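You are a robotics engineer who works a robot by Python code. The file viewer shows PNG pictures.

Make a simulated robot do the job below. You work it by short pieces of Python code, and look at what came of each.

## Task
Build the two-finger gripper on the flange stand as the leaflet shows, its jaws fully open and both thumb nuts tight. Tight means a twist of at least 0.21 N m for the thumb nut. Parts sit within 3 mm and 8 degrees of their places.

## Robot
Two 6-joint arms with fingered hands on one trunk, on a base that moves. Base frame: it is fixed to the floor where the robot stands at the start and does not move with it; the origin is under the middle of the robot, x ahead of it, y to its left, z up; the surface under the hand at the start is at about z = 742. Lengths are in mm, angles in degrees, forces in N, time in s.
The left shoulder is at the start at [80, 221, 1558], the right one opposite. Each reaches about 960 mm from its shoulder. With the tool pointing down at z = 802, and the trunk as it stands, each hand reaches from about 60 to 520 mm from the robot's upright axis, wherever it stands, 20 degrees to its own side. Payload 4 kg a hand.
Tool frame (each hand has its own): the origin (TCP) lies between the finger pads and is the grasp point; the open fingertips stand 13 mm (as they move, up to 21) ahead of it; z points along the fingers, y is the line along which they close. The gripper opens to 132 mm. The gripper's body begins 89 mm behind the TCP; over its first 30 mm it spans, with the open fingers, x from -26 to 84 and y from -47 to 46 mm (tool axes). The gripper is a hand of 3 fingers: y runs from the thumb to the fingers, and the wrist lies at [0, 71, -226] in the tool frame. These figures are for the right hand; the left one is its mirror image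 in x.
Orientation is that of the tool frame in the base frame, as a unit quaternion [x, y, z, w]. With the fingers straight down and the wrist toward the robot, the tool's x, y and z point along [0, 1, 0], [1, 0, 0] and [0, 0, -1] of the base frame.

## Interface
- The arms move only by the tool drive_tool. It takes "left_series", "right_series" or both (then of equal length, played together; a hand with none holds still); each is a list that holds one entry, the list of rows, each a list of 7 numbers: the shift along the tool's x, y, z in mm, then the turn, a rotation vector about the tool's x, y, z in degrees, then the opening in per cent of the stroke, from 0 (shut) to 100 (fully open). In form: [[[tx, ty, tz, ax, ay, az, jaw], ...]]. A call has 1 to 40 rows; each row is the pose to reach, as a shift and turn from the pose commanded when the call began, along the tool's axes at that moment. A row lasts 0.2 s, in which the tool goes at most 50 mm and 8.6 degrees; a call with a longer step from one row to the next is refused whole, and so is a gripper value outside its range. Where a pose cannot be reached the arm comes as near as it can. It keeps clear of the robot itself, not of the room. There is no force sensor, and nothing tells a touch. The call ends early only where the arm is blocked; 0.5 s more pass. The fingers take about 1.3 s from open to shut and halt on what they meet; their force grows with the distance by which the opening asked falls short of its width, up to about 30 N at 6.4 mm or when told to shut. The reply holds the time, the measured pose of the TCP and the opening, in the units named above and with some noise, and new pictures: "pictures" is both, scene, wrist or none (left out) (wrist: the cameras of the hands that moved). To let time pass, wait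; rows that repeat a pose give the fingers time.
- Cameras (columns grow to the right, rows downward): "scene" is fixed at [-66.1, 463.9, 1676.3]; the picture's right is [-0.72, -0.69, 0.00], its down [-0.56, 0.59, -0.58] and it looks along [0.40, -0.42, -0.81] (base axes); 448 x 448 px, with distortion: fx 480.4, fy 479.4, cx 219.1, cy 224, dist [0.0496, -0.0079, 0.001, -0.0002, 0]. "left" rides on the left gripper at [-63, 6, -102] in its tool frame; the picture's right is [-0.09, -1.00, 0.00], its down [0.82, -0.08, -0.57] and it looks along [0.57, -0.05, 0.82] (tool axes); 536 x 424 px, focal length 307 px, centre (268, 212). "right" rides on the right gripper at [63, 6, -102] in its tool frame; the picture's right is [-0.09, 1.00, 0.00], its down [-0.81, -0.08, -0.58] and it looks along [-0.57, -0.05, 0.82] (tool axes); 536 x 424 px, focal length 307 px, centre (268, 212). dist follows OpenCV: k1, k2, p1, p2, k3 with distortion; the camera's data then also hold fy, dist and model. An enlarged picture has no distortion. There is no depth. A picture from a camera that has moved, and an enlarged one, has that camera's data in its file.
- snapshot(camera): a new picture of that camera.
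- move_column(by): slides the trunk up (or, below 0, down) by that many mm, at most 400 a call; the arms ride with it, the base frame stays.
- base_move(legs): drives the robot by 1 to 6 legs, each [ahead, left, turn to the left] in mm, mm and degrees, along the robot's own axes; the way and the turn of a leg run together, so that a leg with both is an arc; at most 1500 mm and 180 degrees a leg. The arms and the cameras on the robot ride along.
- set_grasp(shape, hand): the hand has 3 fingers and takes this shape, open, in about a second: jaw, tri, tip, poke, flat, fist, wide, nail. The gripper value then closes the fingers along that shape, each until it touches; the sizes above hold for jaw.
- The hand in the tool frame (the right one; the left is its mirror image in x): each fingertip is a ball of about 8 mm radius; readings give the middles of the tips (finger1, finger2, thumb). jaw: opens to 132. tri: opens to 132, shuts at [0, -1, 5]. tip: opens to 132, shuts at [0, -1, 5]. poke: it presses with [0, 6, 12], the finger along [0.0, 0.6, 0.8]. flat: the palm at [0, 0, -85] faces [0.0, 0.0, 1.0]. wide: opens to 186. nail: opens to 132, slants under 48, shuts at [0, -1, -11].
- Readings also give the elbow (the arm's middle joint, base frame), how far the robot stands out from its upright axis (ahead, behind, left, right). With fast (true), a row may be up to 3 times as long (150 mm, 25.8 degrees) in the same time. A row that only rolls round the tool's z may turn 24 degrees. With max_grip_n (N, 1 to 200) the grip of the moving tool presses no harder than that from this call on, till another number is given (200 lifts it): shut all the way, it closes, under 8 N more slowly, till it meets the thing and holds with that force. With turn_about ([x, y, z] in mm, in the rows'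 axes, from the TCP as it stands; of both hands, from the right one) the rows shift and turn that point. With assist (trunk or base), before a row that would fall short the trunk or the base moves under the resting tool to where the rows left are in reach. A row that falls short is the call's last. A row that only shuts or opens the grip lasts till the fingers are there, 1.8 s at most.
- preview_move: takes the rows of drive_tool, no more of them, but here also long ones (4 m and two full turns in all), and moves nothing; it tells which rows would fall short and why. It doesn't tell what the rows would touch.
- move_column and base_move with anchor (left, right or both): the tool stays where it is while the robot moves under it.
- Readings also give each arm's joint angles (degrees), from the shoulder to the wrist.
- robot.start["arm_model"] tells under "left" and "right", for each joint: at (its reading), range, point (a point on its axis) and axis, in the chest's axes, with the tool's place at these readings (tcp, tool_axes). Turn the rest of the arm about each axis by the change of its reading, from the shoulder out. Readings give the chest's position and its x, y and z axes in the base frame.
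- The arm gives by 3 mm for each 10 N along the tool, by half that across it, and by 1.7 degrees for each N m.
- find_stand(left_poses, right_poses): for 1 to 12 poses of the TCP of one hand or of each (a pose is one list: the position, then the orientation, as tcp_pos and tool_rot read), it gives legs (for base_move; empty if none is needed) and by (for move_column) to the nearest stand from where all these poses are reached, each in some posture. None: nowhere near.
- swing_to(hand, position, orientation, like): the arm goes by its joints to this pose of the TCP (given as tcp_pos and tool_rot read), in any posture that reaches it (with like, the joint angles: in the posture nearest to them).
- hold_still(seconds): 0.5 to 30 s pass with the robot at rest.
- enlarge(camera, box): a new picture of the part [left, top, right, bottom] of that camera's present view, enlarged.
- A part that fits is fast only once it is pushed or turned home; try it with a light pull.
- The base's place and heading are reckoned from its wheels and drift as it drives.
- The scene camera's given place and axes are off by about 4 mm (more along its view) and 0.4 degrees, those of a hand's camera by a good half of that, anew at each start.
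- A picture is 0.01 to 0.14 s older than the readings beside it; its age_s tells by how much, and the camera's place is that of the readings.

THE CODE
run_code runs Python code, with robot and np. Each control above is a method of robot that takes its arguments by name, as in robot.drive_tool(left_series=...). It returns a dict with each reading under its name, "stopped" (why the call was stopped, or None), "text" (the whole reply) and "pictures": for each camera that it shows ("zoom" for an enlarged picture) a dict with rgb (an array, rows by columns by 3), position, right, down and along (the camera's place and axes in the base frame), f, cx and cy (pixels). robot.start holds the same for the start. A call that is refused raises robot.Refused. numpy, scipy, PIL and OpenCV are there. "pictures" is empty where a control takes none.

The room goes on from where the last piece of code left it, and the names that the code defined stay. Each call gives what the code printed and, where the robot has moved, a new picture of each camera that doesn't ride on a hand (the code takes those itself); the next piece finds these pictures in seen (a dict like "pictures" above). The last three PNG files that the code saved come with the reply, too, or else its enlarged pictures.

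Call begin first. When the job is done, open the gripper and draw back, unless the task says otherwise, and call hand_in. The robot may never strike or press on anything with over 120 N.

Request:
begin()

```text
The code runs in /workdir/runs/start0.
time: 0.0
left_tcp_pos: [600.8, 219.5, 942.8]
left_tool_rot: [0.707, 0.707, 0.0, -0.002]
left_finger_gap: 132.0
left_shape: jaw
left_fingertips: [[-11.0, 73.8, 4.9], [11.8, 74.6, 4.8], [-0.2, -75.5, 3.9]]
left_joint angles: [0.0, 39.2, 0.0, 36.2, 0.0, -115.4, 0.0]
left_elbow: [347.3, 222.8, 1289.4]
right_tcp_pos: [245.4, -612.7, 940.6]
right_tool_rot: [0.707, 0.707, 0.0, -0.001]
right_finger_gap: 131.7
right_shape: jaw
right_fingertips: [[11.3, 74.6, 5.4], [-12.4, 73.9, 4.3], [0.1, -74.7, 4.5]]
right_joint angles: [59.2, 11.6, 0.0, 79.7, -36.0, -110.2, -66.3]
right_elbow: [138.6, -317.4, 1200.2]
trunk travel left (down, up): [-811.0, 29.0]
robot x, y, heading: [0.0, -2.9, 0.1]
stands out: [726.0, 290.0, 291.0, 665.0]
chest position: [4.6, -1.4, 1558.0]
chest axes: [[1.0, 0.0, -0.0025], [0.0, 1.0, 0.0009], [0.0025, -0.0009, 1.0]]
at 0 s; pictures: scene
```

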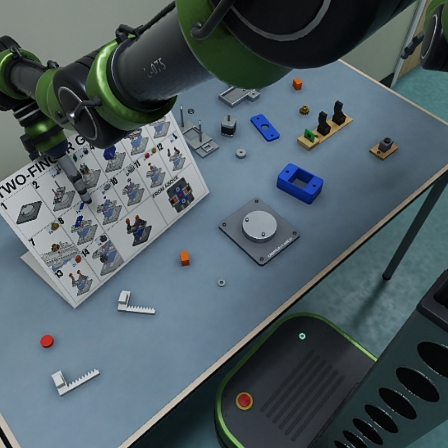

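```python
import json
print({k:v for k,v in robot.start.items() if k not in('pictures',)})
print(robot.start['pictures'].keys())
r=robot.enlarge(camera='scene',box=[0,100,220,320])
print(r['text'])
print({k:v for k,v in r['pictures']['zoom'].items() if k!='rgb'}, r['pictures']['zoom']['rgb'].shape)
r=robot.enlarge(camera='scene',box=[170,60,410,300])
```

```text
{'stopped': None, 'text': 'time: 0.0\nleft_tcp_pos: [600.8, 219.5, 942.8]\nleft_tool_rot: [0.707, 0.707, 0.0, -0.002]\nleft_finger_gap: 132.0\nleft_shape: jaw\nleft_fingertips: [[-11.0, 73.8, 4.9], [11.8, 74.6, 4.8], [-0.2, -75.5, 3.9]]\nleft_joint angles: [0.0, 39.2, 0.0, 36.2, 0.0, -115.4, 0.0]\nleft_elbow: [347.3, 222.8, 1289.4]\nright_tcp_pos: [245.4, -612.7, 940.6]\nright_tool_rot: [0.707, 0.707, 0.0, -0.001]\nright_finger_gap: 131.7\nright_shape: jaw\nright_fingertips: [[11.3, 74.6, 5.4], [-12.4, 73.9, 4.3], [0.1, -74.7, 4.5]]\nright_joint angles: [59.2, 11.6, 0.0, 79.7, -36.0, -110.2, -66.3]\nright_elbow: [138.6, -317.4, 1200.2]\ntrunk travel left (down, up): [-811.0, 29.0]\nrobot x, y, heading: [0.0, -2.9, 0.1]\nstands out: [726.0, 290.0, 291.0, 665.0]\nchest position: [4.6, -1.4, 1558.0]\nchest axes: [[1.0, 0.0, -0.0025], [0.0, 1.0, 0.0009], [0.0025, -0.0009, 1.0]]', 'time': 0.0, 'left_tcp_pos': [600.8, 219.5, 942.8], 'left_tool_rot': [0.707, 0.707, 0.0, -0.002], 'left_finger_gap': 132.0, 'left_shape': 'jaw', 'left_fingertips': [[-11.0, 73.8, 4.9], [11.8, 74.6, 4.8], [-0.2, -75.5, 3.9]], 'left_joint angles': [0.0, 39.2, 0.0, 36.2, 0.0, -115.4, 0.0], 'left_elbow': [347.3, 222.8, 1289.4], 'right_tcp_pos': [245.4, -612.7, 940.6], 'right_tool_rot': [0.707, 0.707, 0.0, -0.001], 'right_finger_gap': 131.7, 'right_shape': 'jaw', 'right_fingertips': [[11.3, 74.6, 5.4], [-12.4, 73.9, 4.3], [0.1, -74.7, 4.5]], 'right_joint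 angles': [59.2, 11.6, 0.0, 79.7, -36.0, -110.2, -66.3], 'right_elbow': [138.6, -317.4, 1200.2], 'trunk travel left (down, up)': [-811.0, 29.0], 'robot x, y, heading': [0.0, -2.9, 0.1], 'stands out': [726.0, 290.0, 291.0, 665.0], 'chest position': [4.6, -1.4, 1558.0], 'chest axes': [[1.0, 0.0, -0.0025], [0.0, 1.0, 0.0009], [0.0025, -0.0009, 1.0]], 'arm_model': {'left': {'at': [0.0, 39.25, 0.0, 36.2, 0.0, -115.37, 0.01], 'range': [[-107.0, 107.0], [-66.0, 124.0], [0.0, 0.0], [2.0, 147.0], [-164.0, 164.0], [-115.0, 115.0], [-172.0, 172.0]], 'point': [[75.9, 222.3, 103.7], [76.1, 222.2, 0.1], [147.5, 222.1, -86.8], [343.4, 222.0, -265.6], [440.0, 221.9, -329.6], [665.2, 221.9, -387.5], [620.4, 221.8, -441.3]], 'axis': [[-0.0025, 0.0009, 1.0], [0.0, -1.0, 0.0009], [0.0, 0.0, 0.0], [0.0, -1.0, 0.0009], [-0.9685, 0.0002, 0.2488], [0.0, -1.0, 0.0009], [0.6398, 0.0007, 0.7685]], 'slides': [False, False, False, False, False, False, False], 'tcp': [595.4, 221.7, -613.3], 'tool_axes': [[-0.0001, 1.0, -0.0008], [1.0, 0.0001, 0.0039], [0.0039, -0.0008, -1.0]]}, 'right': {'at': [59.22, 11.63, 0.0, 79.68, -35.98, -110.23, -66.26], 'range': [[-107.0, 107.0], [-66.0, 124.0], [0.0, 0.0], [2.0, 147.0], [-164.0, 164.0], [-115.0, 115.0], [-172.0, 172.0]], 'point': [[75.9, -219.3, 104.1], [76.1, -219.4, 0.5], [88.0, -239.0, -109.6], [134.7, -316.6, -358.9], [191.2, -411.4, -394.1], [310.2, -611.2, -388.4], [265.4, -611.2, -442.1]], 'axis': [[0.0025, -0.0009, -1.0], [-0.8591, -0.5117, -0.0017], [0.0, 0.0, 0.0], [-0.8591, -0.5117, -0.0017], [0.5115, -0.8589, 0.0248], [-0.7035, -0.4021, 0.586], [-0.6398, -0.0007, -0.7685]], 'slides': [False, False, False, False, False, False, False], 'tcp': [240.4, -611.4, -614.2], 'tool_axes': [[0.0001, 1.0, -0.0009], [1.0, -0.0001, 0.0039], [0.0039, -0.0009, -1.0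]]}}}
dict_keys(['scene', 'right', 'left'])
2.04 times; it has an f, cx and cy of its own
{'position': array([ -66.1,  463.9, 1676.3]), 'right': array([-0.7231, -0.6907,  0.    ]), 'down': array([-0.5619,  0.5883, -0.5815]), 'along': array([ 0.4016, -0.4205, -0.8135]), 'f': 978.6, 'cx': 443.9, 'cy': 252.5, 'age_s': 0.116} (448, 448, 3)
at 0 s; pictures: 002_zoom.png, 003_zoom.png
```

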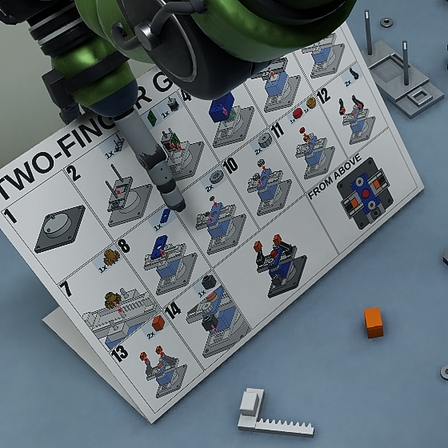

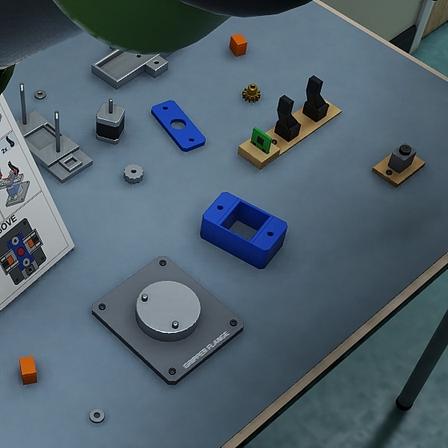

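```python
from PIL import Image
import cv2, time
def save(p,name,scale=1):
    im=Image.fromarray(p['rgb'])
    if scale!=1: im=im.resize((int(im.width*scale),int(im.height*scale)),Image.LANCZOS)
    im.save(name)
for c in ['left','right']:
    p=robot.start['pictures'][c]
    print({k:v for k,v in p.items() if k!='rgb'})
    save(p,c+'.png',1.5)
print({k:v for k,v in robot.start['pictures']['scene'].items() if k!='rgb'})
```

```text
{'position': array([ 606.5,  155.9, 1041.9]), 'right': array([-0.9958, -0.0918,  0.0025]), 'down': array([-0.0736,  0.8136,  0.5768]), 'along': array([-0.055 ,  0.5742, -0.8169]), 'f': 306.6, 'cx': 268.0, 'cy': 212.0, 'age_s': 0.117}
{'position': array([ 252.1, -550.8, 1044.7]), 'right': array([ 0.9957, -0.0928, -0.0019]), 'down': array([-0.0749, -0.8151,  0.5744]), 'along': array([-0.0549, -0.5717, -0.8186]), 'f': 306.6, 'cx': 268.0, 'cy': 212.0, 'age_s': 0.13}
{'position': array([ -66.1,  463.9, 1676.3]), 'right': array([-0.7231, -0.6907,  0.    ]), 'down': array([-0.5619,  0.5883, -0.5815]), 'along': array([ 0.4016, -0.4205, -0.8135]), 'f': 480.4, 'cx': 219.1, 'cy': 224.0, 'fy': 479.4, 'dist': array([ 0.0496, -0.0079,  0.001 , -0.0002,  0.    ]), 'model': 'radial', 'age_s': 0.116}
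at 0 s; pictures: left.png, right.png
```

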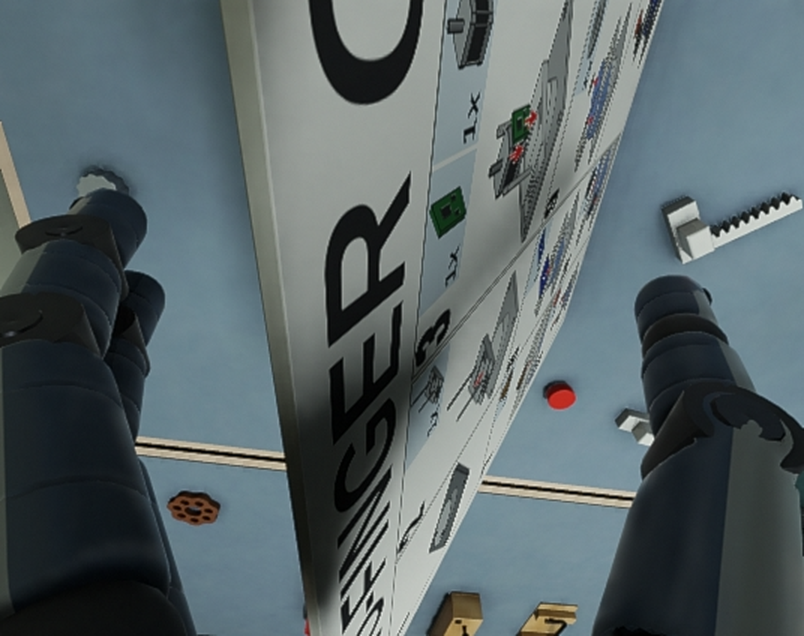

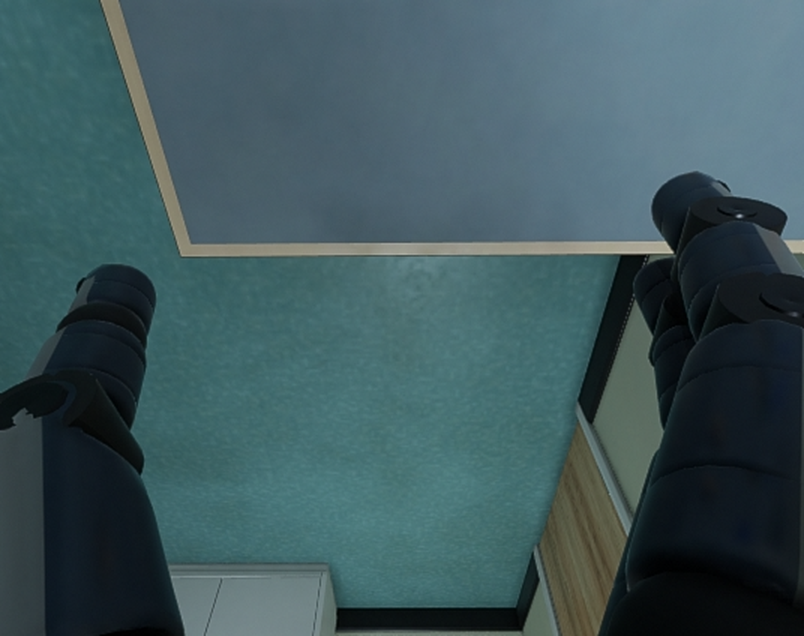

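```python
from scipy.spatial.transform import Rotation as Rot
def ray(p,u,v):
    if 'dist' in p:
        K=np.array([[p['f'],0,p['cx']],[0,p['fy'],p['cy']],[0,0,1]])
        x,y=cv2.undistortPoints(np.array([[[u,v]]],float),K,np.array(p['dist']))[0,0]
    else:
        x=(u-p['cx'])/p['f']; y=(v-p['cy'])/p['f']
    d=p['along']+x*p['right']+y*p['down']
    return np.array(p['position'],float), d/np.linalg.norm(d)
def onz(p,u,v,z=742):
    o,d=ray(p,u,v); return o+d*(z-o[2])/d[2]
def proj(p,P):
    q=np.array(P,float)-p['position']
    x=q@p['right']/(q@p['along']); y=q@p['down']/(q@p['along'])
    if 'dist' in p:
        k1,k2,p1,p2,k3=p['dist']; r2=x*x+y*y; g=1+k1*r2+k2*r2*r2
        x,y=x*g+2*p1*x*y+p2*(r2+2*x*x), y*g+p1*(r2+2*y*y)+2*p2*x*y
        return np.array([p['cx']+p['f']*x,p['cy']+p['fy']*y])
    return np.array([p['cx']+p['f']*x,p['cy']+p['f']*y])
def tri(obs):
    A=np.zeros((3,3));b=np.zeros(3);L=[]
    for p,u,v in obs:
        o,d=ray(p,u,v); M=np.eye(3)-np.outer(d,d); A+=M;b+=M@o;L.append((o,M))
    X=np.linalg.solve(A,b)
    return X,[round(float(np.linalg.norm(M@(X-o))),2) for o,M in L]
np.set_printoptions(precision=2,suppress=True,linewidth=150)
S=robot.start['pictures']['scene']
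for n,(u,v) in dict(leafBL=(76,307),leafBR=(211,192),flange=(259,232),blue=(300,187),rack1=(135,308),rack2=(75,382),red=(47,342),orange1=(185,261),washer=(221,283),orange2=(297,86),gear=(305,110),motor=(228,130),thumbnut=(241,154),plate=(265,127),base=(200,143),rail=(238,95),washer2=(190,111),holder=(325,130),cam=(384,149)).items():
    print(n,onz(S,u,v))
r=robot.drive_tool(left_series=[[[0,0,-30,0,0,0,100],[0,0,-60,0,0,0,100],[0,0,-90,0,0,0,100],[0,0,-120,0,0,0,100]]],pictures='wrist')
print(r['text'])
save(r['pictures']['left'],'left.png',1.5)
```

```text
leafBL [464.76 346.41 742.  ]
leafBR [478.18 -76.55 742.  ]
flange [310.93 -67.31 742.  ]
blue [ 326.9  -243.52  742.  ]
rack1 [372.62 262.43 742.  ]
rack2 [337.26 441.93 742.  ]
red [443.78 432.5  742.  ]
orange1 [379.7  108.89 742.  ]
washer [281.93  93.44 742.  ]
orange2 [ 578.03 -548.13  742.  ]
gear [ 495.21 -480.48  742.  ]
motor [ 599.27 -268.56  742.  ]
thumbnut [ 511.74 -225.69  742.  ]
plate [ 532.74 -348.44  742.  ]
base [ 619.8  -179.18  742.  ]
rail [ 678.56 -396.51  742.  ]
washer2 [ 731.12 -250.06  742.  ]
holder [ 404.61 -453.47  742.  ]
cam [ 247.1  -502.22  742.  ]
time: 0.6
left_tcp_pos: [601.8, 220.1, 943.6]
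left_tool_rot: [0.707, 0.707, 0.0, -0.002]
left_finger_gap: 132.0
left_shape: jaw
left_fingertips: [[-11.0, 73.8, 4.9], [11.8, 74.6, 4.8], [-0.2, -75.5, 3.9]]
left_joint angles: [0.0, 39.5, 0.0, 36.0, 0.0, -115.5, 0.1]
left_elbow: [347.8, 223.4, 1295.2]
left hand out of reach, approached as far as the arm can: row 1 (row 1: joint 5 at its end (1 is at the shoulder); short by 29.0 mm and 0.0 degrees)
right_tcp_pos: [245.7, -612.8, 940.6]
right_tool_rot: [0.707, 0.707, 0.0, -0.001]
right_finger_gap: 131.7
right_shape: jaw
right_fingertips: [[11.3, 74.6, 5.4], [-12.4, 73.9, 4.3], [0.1, -74.7, 4.5]]
right_joint angles: [59.2, 11.7, 0.0, 79.5, -36.0, -110.3, -66.2]
right_elbow: [138.6, -317.4, 1200.2]
left joints allow a turn about the tool's z of: [170.0, -170.0]
trunk travel left (down, up): [-811.0, 29.0]
robot x, y, heading: [0.0, -2.9, 0.1]
stands out: [727.0, 290.0, 291.0, 665.0]
chest position: [4.6, -1.4, 1558.0]
chest axes: [[1.0, 0.0, -0.0025], [0.0, 1.0, 0.0009], [0.0025, -0.0009, 1.0]]
at 1 s; pictures: scene, left.png
```

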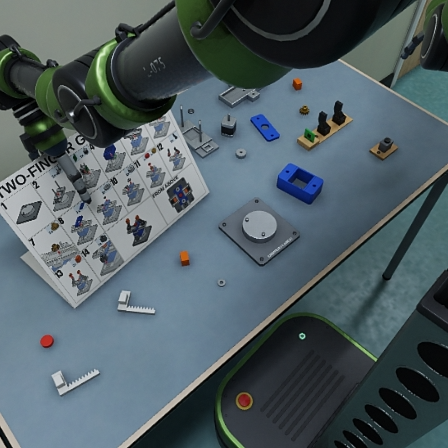

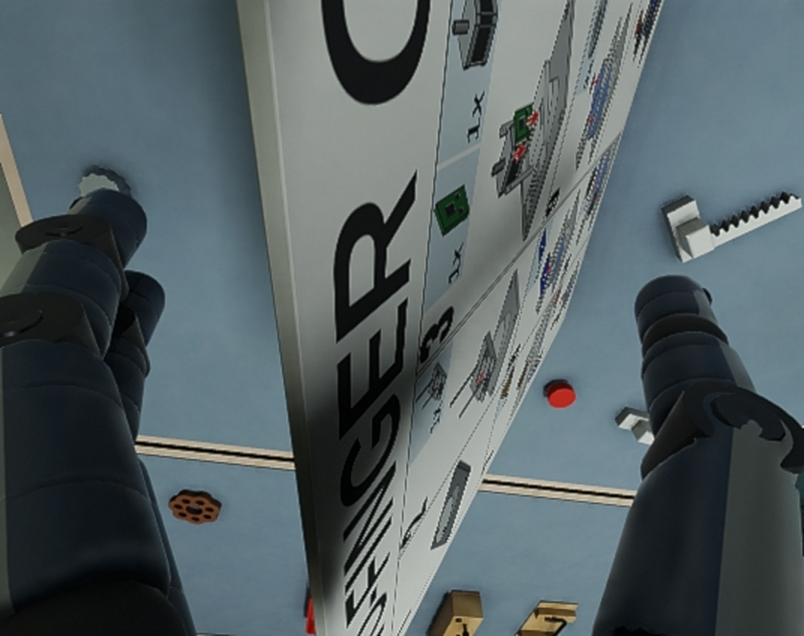

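```python
L=r['pictures']['left']
def plane(p,a,b):
    o,d1=ray(p,*a);_,d2=ray(p,*b);n=np.cross(d1,d2);n/=np.linalg.norm(n);return n,n@o
n1,c1=plane(S,(0,181),(37,159))
for a,b in [((268/1.5,0),(330/1.5,636/1.5)),((237/1.5,0),(308/1.5,636/1.5))]:
  n2,c2=plane(L,a,b)
  for y in (220,330):
    print(np.linalg.solve(np.array([n1,n2,[0,1,0]]),[c1,c2,y]))
AM=robot.start['arm_model']
def fk(side,q,chest=None):
    m=AM[side]; R=np.array(m['tool_axes']).T; p=np.array(m['tcp'])
    pts=[np.array(x,float) for x in m['point']]
    for j in range(6,-1,-1):
        a=np.array(m['axis'][j]); 
        if np.linalg.norm(a)<.5: continue
        Rj=Rot.from_rotvec(a/np.linalg.norm(a)*np.radians(q[j]-m['at'][j])).as_matrix()
        o=np.array(m['point'][j]); p=o+Rj@(p-o); R=Rj@R
        for k in range(j+1,7): pts[k]=o+Rj@(pts[k]-o)
    if chest is None: chest=last
    C=np.array(chest['chest axes']).T; c=np.array(chest['chest position'])
    return c+C@p, C@R, [c+C@x for x in pts]
last=r
print(fk('left',r['left_joint angles']))
for t in (10,20,30):
    pv=robot.preview_move(left_series=[[[0,0,-100,-t,0,0,100]]])
    print(t,pv['text'])
```

```text
[ 613.91  220.   1008.65]
[ 607.18  330.   1017.23]
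[ 618.49  220.   1004.18]
[ 614.43  330.   1010.16]
(array([599.42, 220.99, 944.96]), array([[-0.,  1.,  0.],
       [ 1.,  0.,  0.],
       [ 0.,  0., -1.]]), [array([  80.76,  220.81, 1661.71]), array([  80.7 ,  220.8 , 1558.11]), array([ 152.26,  220.78, 1471.34]), array([ 348.5 ,  220.84, 1292.91]), array([ 444.99,  220.8 , 1228.75]), array([ 670.1 ,  220.85, 1170.48]), array([ 625.09,  220.8 , 1116.86])])
10 left hand would fall short: row 1 (row 1: joint 5 at its end (1 is at the shoulder); short by 100.0 mm and 10.0 degrees; no clear posture reaches the last pose from here; it does with the base 424.0 mm ahead and -424.0 to the left; it does with the tool turned by [0.0, -30.0, 0.0] degrees about the base axes; with assist the robot looks for a place from which the rows are in reach)
left fingertips at the last pose, as now bent (base frame): [[672.0, 208.0, 1052.0], [672.0, 232.0, 1052.0], [525.0, 220.0, 1027.0]]
20 left hand would fall short: row 1 (row 1: joint 5 at its end (1 is at the shoulder); short by 100.0 mm and 19.0 degrees; no clear posture reaches the last pose from here; it does with the base -100.0 mm ahead and 0.0 to the left; it does with the tool turned by [0.0, -15.0, 0.0] degrees about the base axes; with assist the robot looks for a place from which the rows are in reach)
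left fingertips at the last pose, as now bent (base frame): [[670.0, 208.0, 1065.0], [670.0, 232.0, 1065.0], [529.0, 220.0, 1015.0]]
30 left hand would fall short: row 1 (row 1: joint 5 at its end (1 is at the shoulder); short by 100.0 mm and 29.0 degrees; no clear posture reaches the last pose from here; it does with the base -71.0 mm ahead and 71.0 to the left; it does with the tool turned by [9.0, -11.0, 5.0] degrees about the base axes; with assist the robot looks for a place from which the rows are in reach)
left fingertips at the last pose, as now bent (base frame): [[665.0, 208.0, 1077.0], [665.0, 232.0, 1077.0], [535.0, 220.0, 1003.0]]
at 1 s; pictures: scene
```

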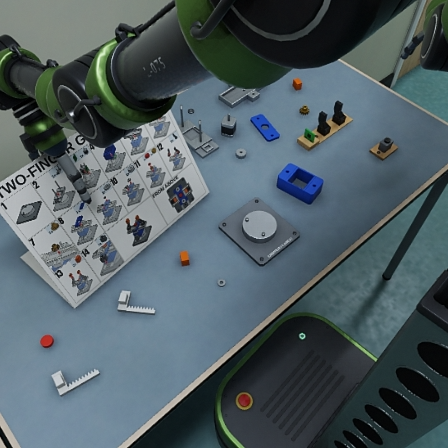

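```python
from scipy.optimize import least_squares
R0=np.array([[0,1,0],[1,0,0],[0,0,-1.]]).T
def Rx(a): return Rot.from_euler('x',a,degrees=True).as_matrix()
def Ry(a): return Rot.from_euler('y',a,degrees=True).as_matrix()
def Rz(a): return Rot.from_euler('z',a,degrees=True).as_matrix()
idx=[0,1,3,4,5,6]
def ik(side,p,R,q0=None,chest=None,lim=True):
    if q0 is None: q0=last[side+'_joint angles']
    rg=np.array(AM[side]['range'])[idx]
    x0=np.clip(np.array(q0,float)[idx],rg[:,0]+.01,rg[:,1]-.01)
    def full(x):
        q=np.zeros(7);q[idx]=x;return q
    def f(x):
        pp,RR,_=fk(side,full(x),chest)
        return np.r_[pp-p,200*Rot.from_matrix(RR@R.T).as_rotvec()]
    s=least_squares(f,x0,bounds=(rg[:,0],rg[:,1]) if lim else (-np.inf,np.inf),max_nfev=60)
    return full(s.x),float(np.linalg.norm(s.fun))
for dz in (0,30,60,90,120):
  for t in (0,10,20,30,40):
    out=[]
    for dx in (-20,0,20,40):
      q,e=ik('left',np.array([600+dx,220,944+dz]),Ry(-t)@R0,lim=False)
      out.append((round(q[5]),round(q[3]),round(e)))
    print(dz,t,out)
```

```text
0 0 [(-120, 46, 0), (-115, 35, 0), (-103, 12, 1), (-102, 12, 13)]
0 10 [(-117, 63, 0), (-115, 56, 0), (-112, 49, 0), (-108, 39, 0)]
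0 20 [(-111, 74, 0), (-110, 69, 0), (-108, 64, 0), (-105, 57, 0)]
0 30 [(-103, 83, 0), (-102, 78, 0), (-100, 73, 0), (-99, 68, 0)]
0 40 [(-92, 88, 0), (-92, 84, 0), (-91, 80, 0), (-89, 76, 0)]
30 0 [(-126, 54, 0), (-123, 46, 0), (-117, 34, 0), (-106, 12, 3)]
30 10 [(-123, 69, 0), (-120, 63, 0), (-118, 56, 0), (-115, 48, 0)]
30 20 [(-116, 80, 0), (-115, 75, 0), (-113, 69, 0), (-111, 64, 0)]
30 30 [(-108, 88, 0), (-107, 83, 0), (-106, 79, 0), (-104, 74, 0)]
30 40 [(-97, 93, 0), (-97, 89, 0), (-96, 85, 0), (-95, 81, 0)]
60 0 [(-132, 60, 0), (-129, 53, 0), (-125, 44, 0), (-119, 32, 0)]
60 10 [(-128, 74, 0), (-126, 68, 0), (-123, 62, 0), (-120, 55, 0)]
60 20 [(-121, 84, 0), (-120, 80, 0), (-118, 75, 0), (-116, 69, 0)]
60 30 [(-113, 92, 0), (-112, 88, 0), (-110, 84, 0), (-109, 79, 0)]
60 40 [(-102, 98, 0), (-102, 94, 0), (-101, 90, 0), (-100, 86, 0)]
90 0 [(-137, 66, 0), (-134, 59, 0), (-131, 51, 0), (-126, 42, 0)]
90 10 [(-133, 78, 0), (-131, 73, 0), (-128, 67, 0), (-126, 61, 0)]
90 20 [(-126, 88, 0), (-125, 84, 0), (-123, 79, 0), (-121, 74, 0)]
90 30 [(-118, 96, 0), (-116, 92, 0), (-115, 88, 0), (-114, 83, 0)]
90 40 [(-107, 102, 0), (-106, 98, 0), (-106, 95, 0), (-104, 90, 0)]
120 0 [(-142, 70, 0), (-139, 64, 0), (-136, 57, 0), (-132, 49, 0)]
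120 10 [(-137, 82, 0), (-135, 77, 0), (-133, 72, 0), (-131, 65, 0)]
120 20 [(-131, 92, 0), (-129, 88, 0), (-128, 83, 0), (-126, 78, 0)]
120 30 [(-122, 100, 0), (-121, 96, 0), (-120, 92, 0), (-118, 87, 0)]
120 40 [(-112, 106, 0), (-111, 102, 0), (-110, 98, 0), (-109, 94, 0)]
at 1 s; pictures: none, as the robot has not moved
```

```python
from scipy.spatial.transform import Slerp
cmd={}; jawc={'left':100,'right':100}
def meas(side,r=None):
    r=r or last
    return np.array(r[side+'_tcp_pos'],float),Rot.from_quat(r[side+'_tool_rot']).as_matrix()
def sync(side): cmd[side]=meas(side)
def upd(r):
    global last
    if 'left_tcp_pos' in r: last=r
    return r
def mkrows(side,wps,step=40,astep=7,jaw0=None):
    p0,Rc=cmd[side]; rows=[]; pa,Ra=p0,Rc; ja=jawc[side]
    for w in wps:
        pb=np.array(w[0],float) if w[0] is not None else pa
        Rb=w[1] if len(w)>1 and w[1] is not None else Ra
        jb=w[2] if len(w)>2 and w[2] is not None else ja
        st=w[3] if len(w)>3 else step
        rv=Rot.from_matrix(Ra.T@Rb).as_rotvec()
        n=int(max(1,np.ceil(np.linalg.norm(pb-pa)/st-1e-6),np.ceil(np.degrees(np.linalg.norm(rv))/astep-1e-6)))
        for i in range(1,n+1):
            s=i/n; p=pa+(pb-pa)*s; R=Ra@Rot.from_rotvec(rv*s).as_matrix()
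            rows.append([*map(float,Rc.T@(p-p0)),*map(float,np.degrees(Rot.from_matrix(Rc.T@R).as_rotvec())),float(jb)])
        pa,Ra,ja=pb,Rb,jb
    return rows,(pa,Ra,ja)
def status(side,r=None):
    r=r or last
    p,R=meas(side,r); pc,Rc=cmd[side]
    print(f"t={r['time']} {side} p={p} dev={p-pc} rdev={np.degrees(Rot.from_matrix(R@Rc.T).as_rotvec())} gap={r[side+'_finger_gap']} q={np.round(r[side+'_joint angles']).astype(int).tolist()} cz={r['chest position'][2]}")
def go(side,*wps,step=40,astep=7,pictures='none',quiet=False,**kw):
    rows,(pa,Ra,ja)=mkrows(side,wps,step,astep)
    if len(rows)>40: raise ValueError('too many rows %d'%len(rows))
    r=upd(robot.drive_tool(**{side+'_series':[rows]},pictures=pictures,**kw))
    cmd[side]=(pa,Ra); jawc[side]=ja
    odd=[l for l in r['text'].split('\n') if any(s in l for s in('out of reach','blocked','short','stopped','backed','assist'))]
    if odd or r['stopped']:
        print('!!',r['stopped'],odd); status(side); sync(side); r['odd']=True
    elif not quiet: status(side)
    return r
def prev(side,*wps,step=40,astep=7):
    rows,_=mkrows(side,wps,step,astep)
    if len(rows)>40: rows,_=mkrows(side,wps,step*3,astep*3)
    t=robot.preview_move(**{side+'_series':[rows]})['text']; print(t); return t
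def snap(c,name=None,scale=1.5):
    r=robot.snapshot(camera=c); p=r['pictures'][c]
    if name: save(p,name,scale)
    return p
def zoom(c,box,name=None,scale=1.5):
    p=robot.enlarge(camera=c,box=[int(round(x)) for x in box])['pictures']['zoom']
    if name: save(p,name,scale)
    return p
r=upd(robot.move_column(by=28)); print(r['text'])
sync('left');sync('right')
p,R=cmd['left']
prev('left',(p+[0,0,10],Ry(-15)@R0),(p+[0,0,45],Ry(-32)@R0),(p+[-20,0,65],Ry(-42)@R0),(p+[-150,0,50],Ry(-45)@R0))
```

```text
time: 1.7
left_tcp_pos: [601.0, 220.2, 972.5]
left_tool_rot: [0.707, 0.707, 0.0, -0.002]
left_finger_gap: 132.0
left_shape: jaw
left_fingertips: [[-11.0, 73.8, 4.9], [11.8, 74.6, 4.8], [-0.2, -75.5, 3.9]]
left_joint angles: [0.0, 39.4, 0.0, 36.2, -0.1, -115.6, 0.0]
left_elbow: [345.8, 220.5, 1322.8]
right_tcp_pos: [245.7, -612.9, 969.2]
right_tool_rot: [0.707, 0.707, 0.0, -0.001]
right_finger_gap: 131.7
right_shape: jaw
right_fingertips: [[11.3, 74.6, 5.4], [-12.4, 73.9, 4.3], [0.1, -74.7, 4.5]]
right_joint angles: [59.1, 11.7, 0.0, 79.6, -36.0, -110.3, -66.2]
right_elbow: [136.1, -318.1, 1226.9]
trunk travel left (down, up): [-839.0, 1.0]
robot x, y, heading: [0.0, -2.9, 0.1]
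stands out: [727.0, 290.0, 291.0, 665.0]
chest position: [4.8, -1.3, 1586.4]
chest axes: [[1.0, 0.0, -0.0027], [0.0, 1.0, 0.001], [0.0027, -0.001, 1.0]]
left hand would fall short: row 1, 2, 3, 4, 5, 6, 7, 8, 9, 10, 11, 12 (row 1: joint 5 at its end (1 is at the shoulder); short by 4.0 mm and 4.0 degrees; another posture of the arm reaches the last pose; with assist the robot looks for a place from which the rows are in reach)
left fingertips at the last pose, as now bent (base frame): [[505.0, 209.0, 1072.0], [505.0, 233.0, 1071.0], [399.0, 221.0, 967.0]]
at 2 s; pictures: scene
```

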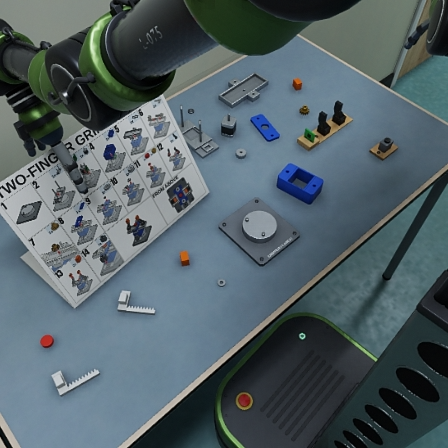

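```python
y=220
path=[([612,y,972],R0),([622,y,972],Ry(-10)@R0),([620,y,982],Ry(-20)@R0),([615,y,1012],Ry(-32)@R0),([595,y,1035],Ry(-42)@R0),([520,y,1030],Ry(-46)@R0),([440,y,1020],Ry(-50)@R0)]
for w in path: print(ik('left',np.array(w[0]),w[1],lim=False))
t=prev('left',*path)
if 'fall short' not in t:
    r=go('left',*path,pictures='wrist'); save(r['pictures']['left'],'left.png',1.5)
```

```text
(array([  -0.09,   45.27,    0.  ,   24.87,    0.07, -110.13,    0.09]), 1.195801088876477e-13)
(array([  -0.1 ,   33.6 ,    0.  ,   47.79,    0.06, -111.39,    0.11]), 4.838792913113216e-13)
(array([  -0.11,   23.93,    0.  ,   65.57,    0.04, -109.49,    0.11]), 1.4048081389009384e-09)
(array([  -0.12,   14.49,    0.  ,   83.15,    0.02, -105.63,    0.12]), 2.3066574927030375e-13)
(array([ -0.13,   5.43,   0.  ,  96.44,   0.  , -99.86,   0.14]), 6.495223222970518e-13)
(array([ -0.17,  -8.36,   0.  , 109.29,  -0.01, -94.92,   0.17]), 4.347810362525572e-12)
(array([ -0.24, -23.1 ,   0.  , 118.18,  -0.04, -85.07,   0.24]), 1.3751894285425331e-13)
every row is in reach
left fingertips at the last pose, as now bent (base frame): [[490.0, 209.0, 1074.0], [490.0, 233.0, 1074.0], [393.0, 221.0, 960.0]]
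t=5.8 left p=[ 439.7  219.2 1020.9] dev=[-0.3 -0.8  0.9] rdev=[-0.11 -0.12  0.04] gap=132.0 q=[0, -23, 0, 119, 0, -85, 0] cz=1587.0
at 6 s; pictures: scene, left.png
```

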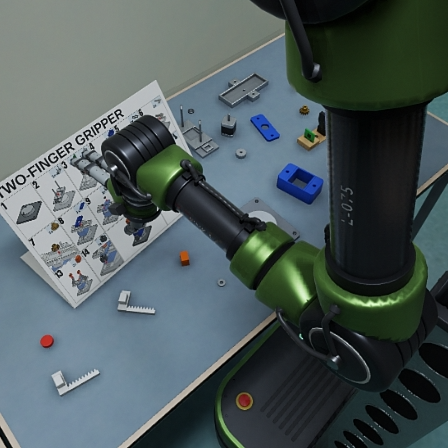

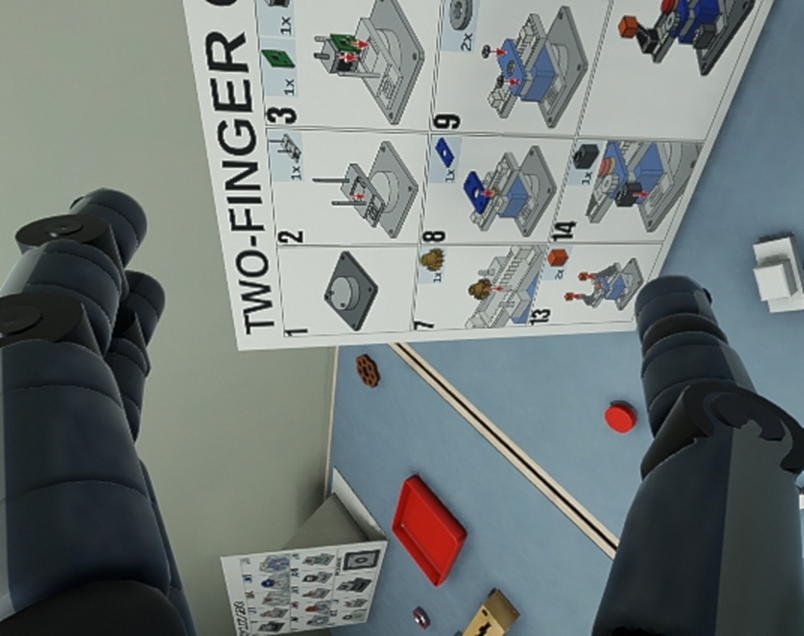

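```python
CAMP={'left':np.array([-63,6,-102.]),'right':np.array([63,6,-102.])}
def _camR(r,d,a):
    M=np.array([r,d,a],float).T; U,_,Vt=np.linalg.svd(M); return U@Vt
CAMR={'left':_camR([-0.09,-1,0],[0.82,-0.08,-0.57],[0.57,-0.05,0.82]),'right':_camR([-0.09,1,0],[-0.81,-0.08,-0.58],[-0.57,-0.05,0.82])}
def lookpose(side,cpos,target,right):
    a=np.array(target,float)-cpos;a/=np.linalg.norm(a); r_=np.array(right,float); r_-=a*(a@r_); r_/=np.linalg.norm(r_)
    Rc=np.array([r_,np.cross(a,r_),a]).T; R=Rc@CAMR[side].T
    return np.array(cpos,float)-R@CAMP[side],R
ctr=np.array([540,135,876.]); nrm=np.array([-0.85,0,0.53])
p,R=lookpose('left',ctr+250*nrm+[0,20,0],ctr+[0,20,0],[-0.5,0,-0.85])
print(p,R,ik('left',p,R,lim=False))
t=prev('left',(p,R))
if 'fall short' not in t:
    r=go('left',(p,R),pictures='wrist'); Lp=r['pictures']['left']; Image.fromarray(np.rot90(Lp['rgb'],-1)).resize((848,1072),Image.LANCZOS).save('left.png')
```

```text
[429.   148.77 944.71] [[ 0.53  0.48  0.7 ]
 [ 0.82 -0.08 -0.57]
 [-0.22  0.87 -0.44]] (array([ 12.63, -19.49,   0.  ,  96.01,  26.92, -70.41, -50.73]), 1.3780592296703092e-11)
every row is in reach
left fingertips at the last pose, as now bent (base frame): [[460.0, 131.0, 1010.0], [473.0, 151.0, 1005.0], [394.0, 153.0, 878.0]]
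t=7.4 left p=[426.1 151.2 943.4] dev=[-2.9   2.43 -1.31] rdev=[ 0.05 -0.28  0.17] gap=132.0 q=[14, -21, 0, 97, 27, -70, -52] cz=1586.3
at 7 s; pictures: scene, left.png
```

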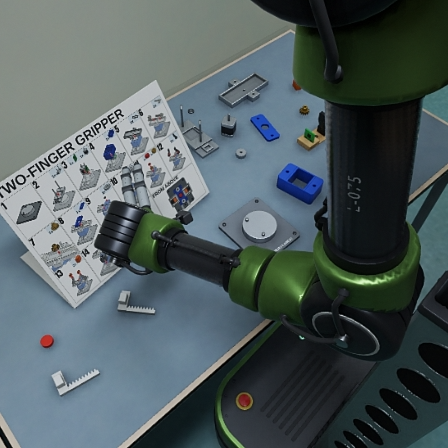

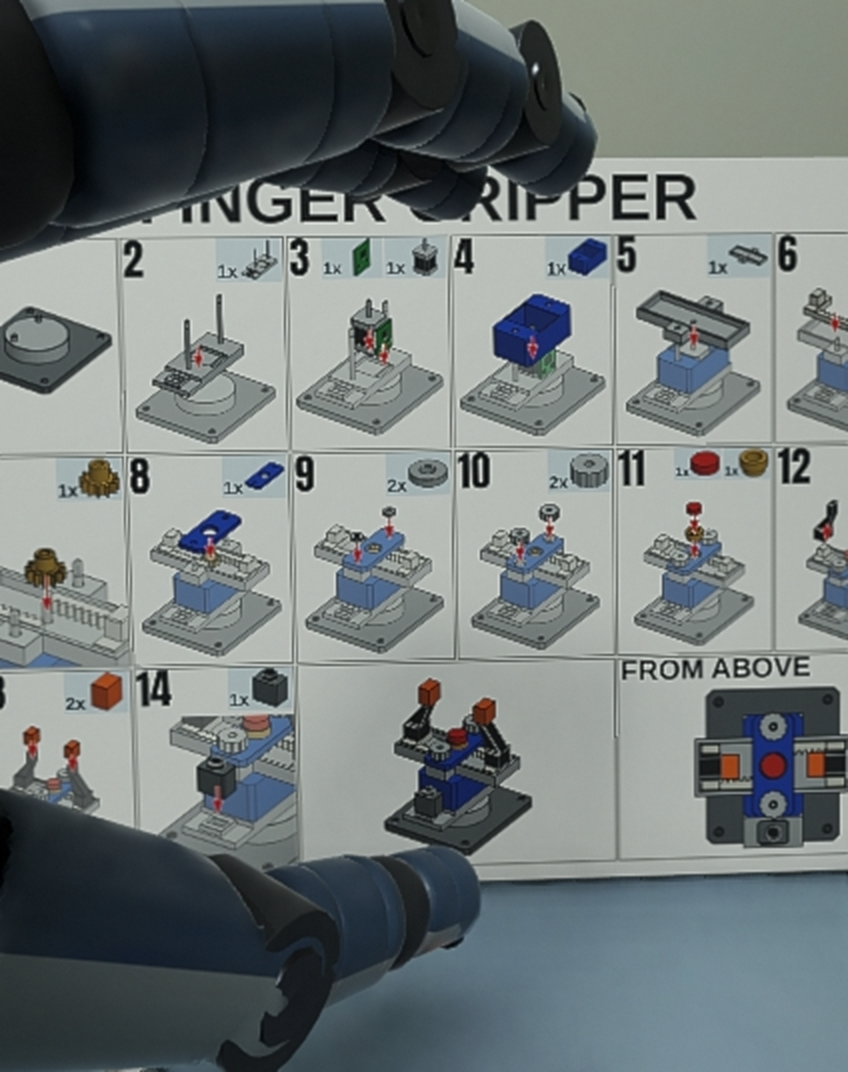

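```python
def panel(X0,Y0,X1,Y1):
    p=robot.enlarge(camera='left',box=[int(Y0/2),int(424-X1/2),int(Y1/2),int(424-X0/2)])['pictures']['zoom']
    return np.rot90(p['rgb'],-1)
def sheet(ims,name,h=700):
    ims=[np.array(Image.fromarray(np.ascontiguousarray(i)).resize((int(i.shape[1]*h/i.shape[0]),h),Image.LANCZOS)) for i in ims]
    Image.fromarray(np.hstack(ims)).save(name)
a=[panel(120,235,290,455),panel(285,235,455,455),panel(450,235,620,455),panel(610,230,780,450)]
print([x.shape for x in a])
sheet(a[:2],'a.png');sheet(a[2:],'b.png')
sheet([panel(0,455,135,670),panel(125,450,295,665)],'c.png')
```

```text
[(536, 424, 3), (536, 424, 3), (536, 424, 3), (536, 424, 3)]
at 7 s; pictures: a.png, b.png, c.png
```

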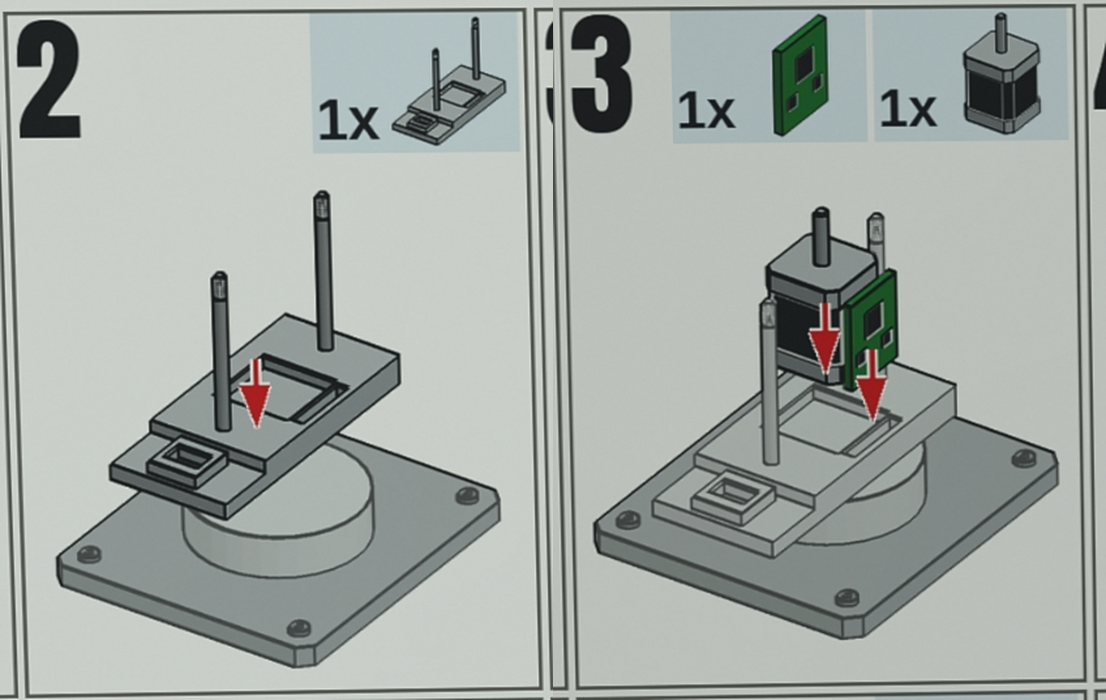

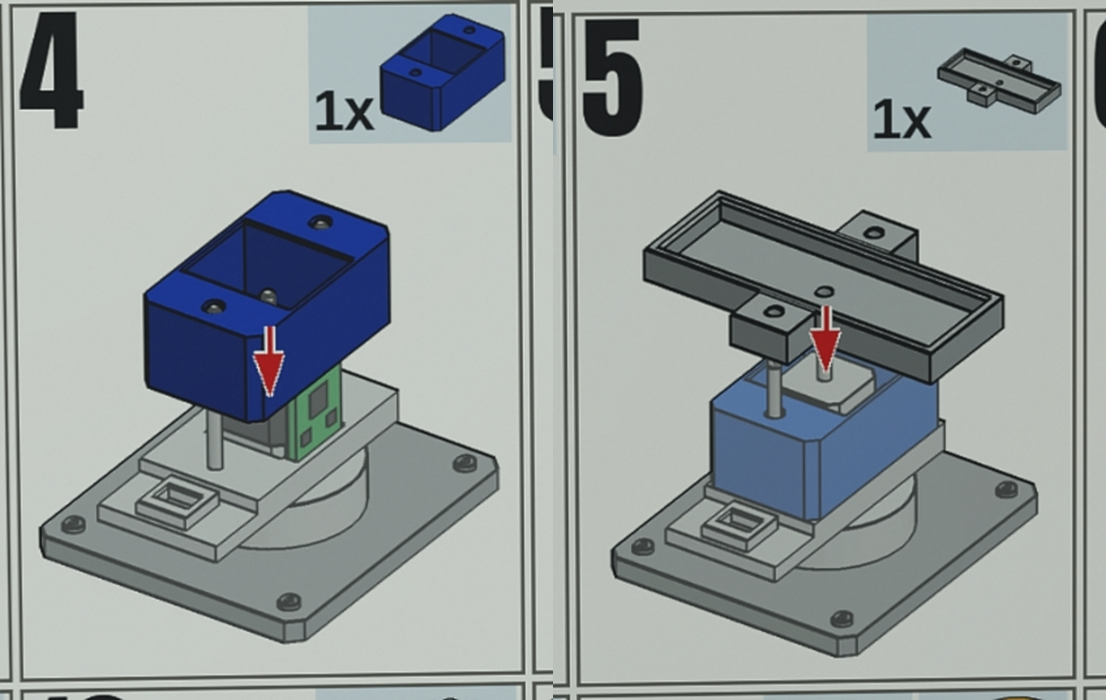

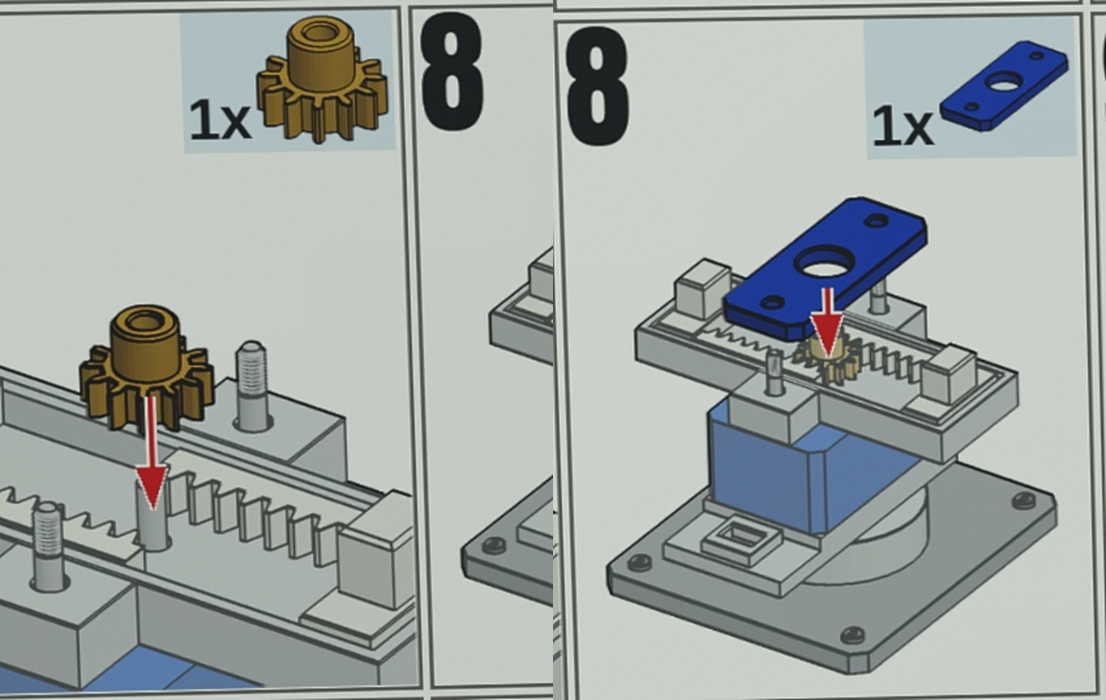

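```python
sheet([panel(290,450,460,660),panel(450,450,620,660)],'a.png')
sheet([panel(610,445,780,660),panel(130,665,300,875)],'b.png')
sheet([panel(370,665,550,865),panel(670,670,848,860)],'c.png')
```

```text
at 7 s; pictures: a.png, b.png, c.png
```

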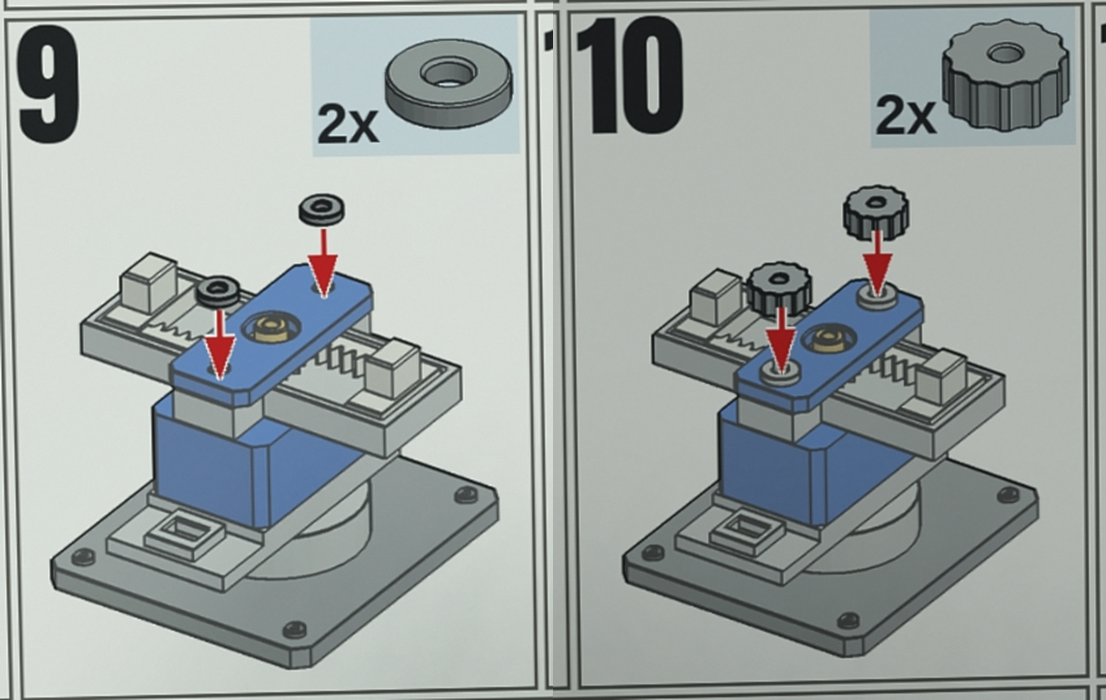

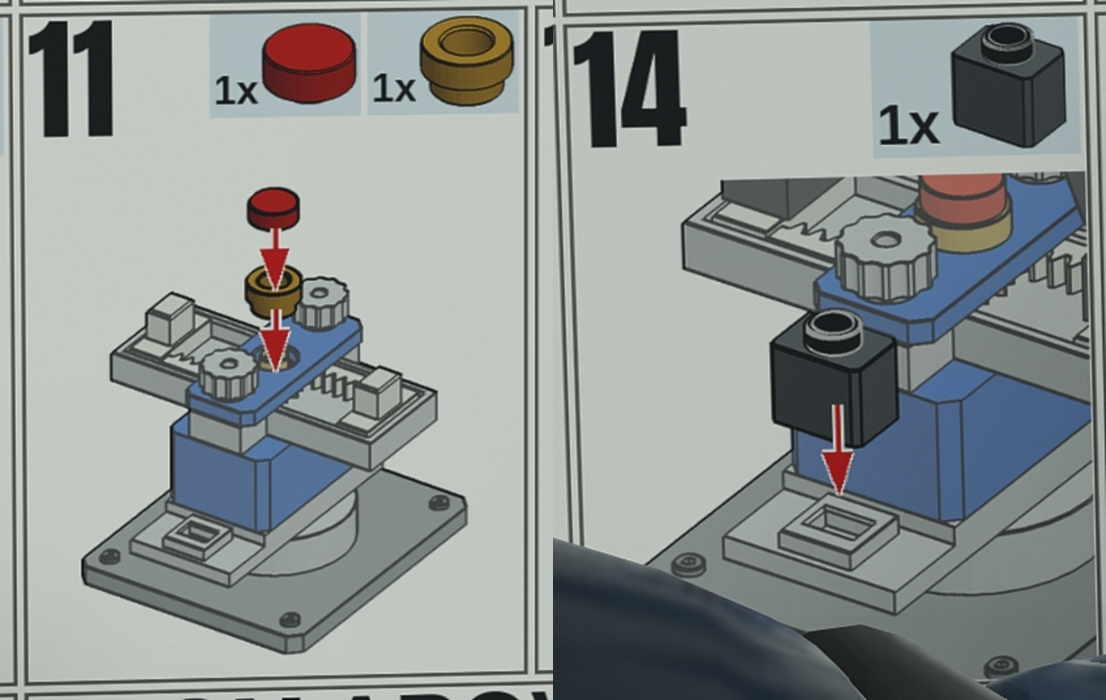

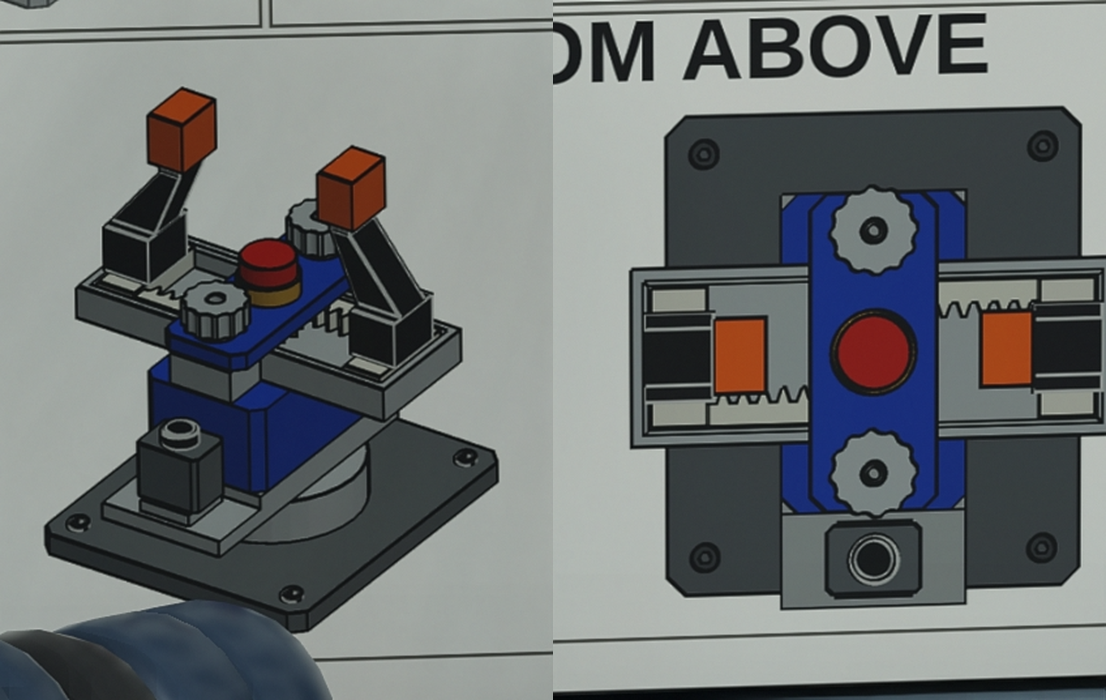

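```python
p,R=cmd['left']; pl0=p.copy(); Rl0=R.copy()
r=go('left',(pl0+[0,-70,0],R),pictures='wrist')
Lp=r['pictures']['left']; Image.fromarray(np.rot90(Lp['rgb'],-1)).resize((848,1072),Image.LANCZOS).save('left.png')
sheet([panel(605,230,775,450),panel(605,440,775,660)],'a.png')
sheet([panel(500,660,720,870)],'b.png',900)
```

```text
t=8.2 left p=[425.5  79.  943.9] dev=[-3.5   0.23 -0.81] rdev=[ 0.22 -0.14  0.43] gap=132.0 q=[-5, -22, 0, 98, 24, -62, -34] cz=1586.3
at 8 s; pictures: scene, left.png, a.png, b.png
```

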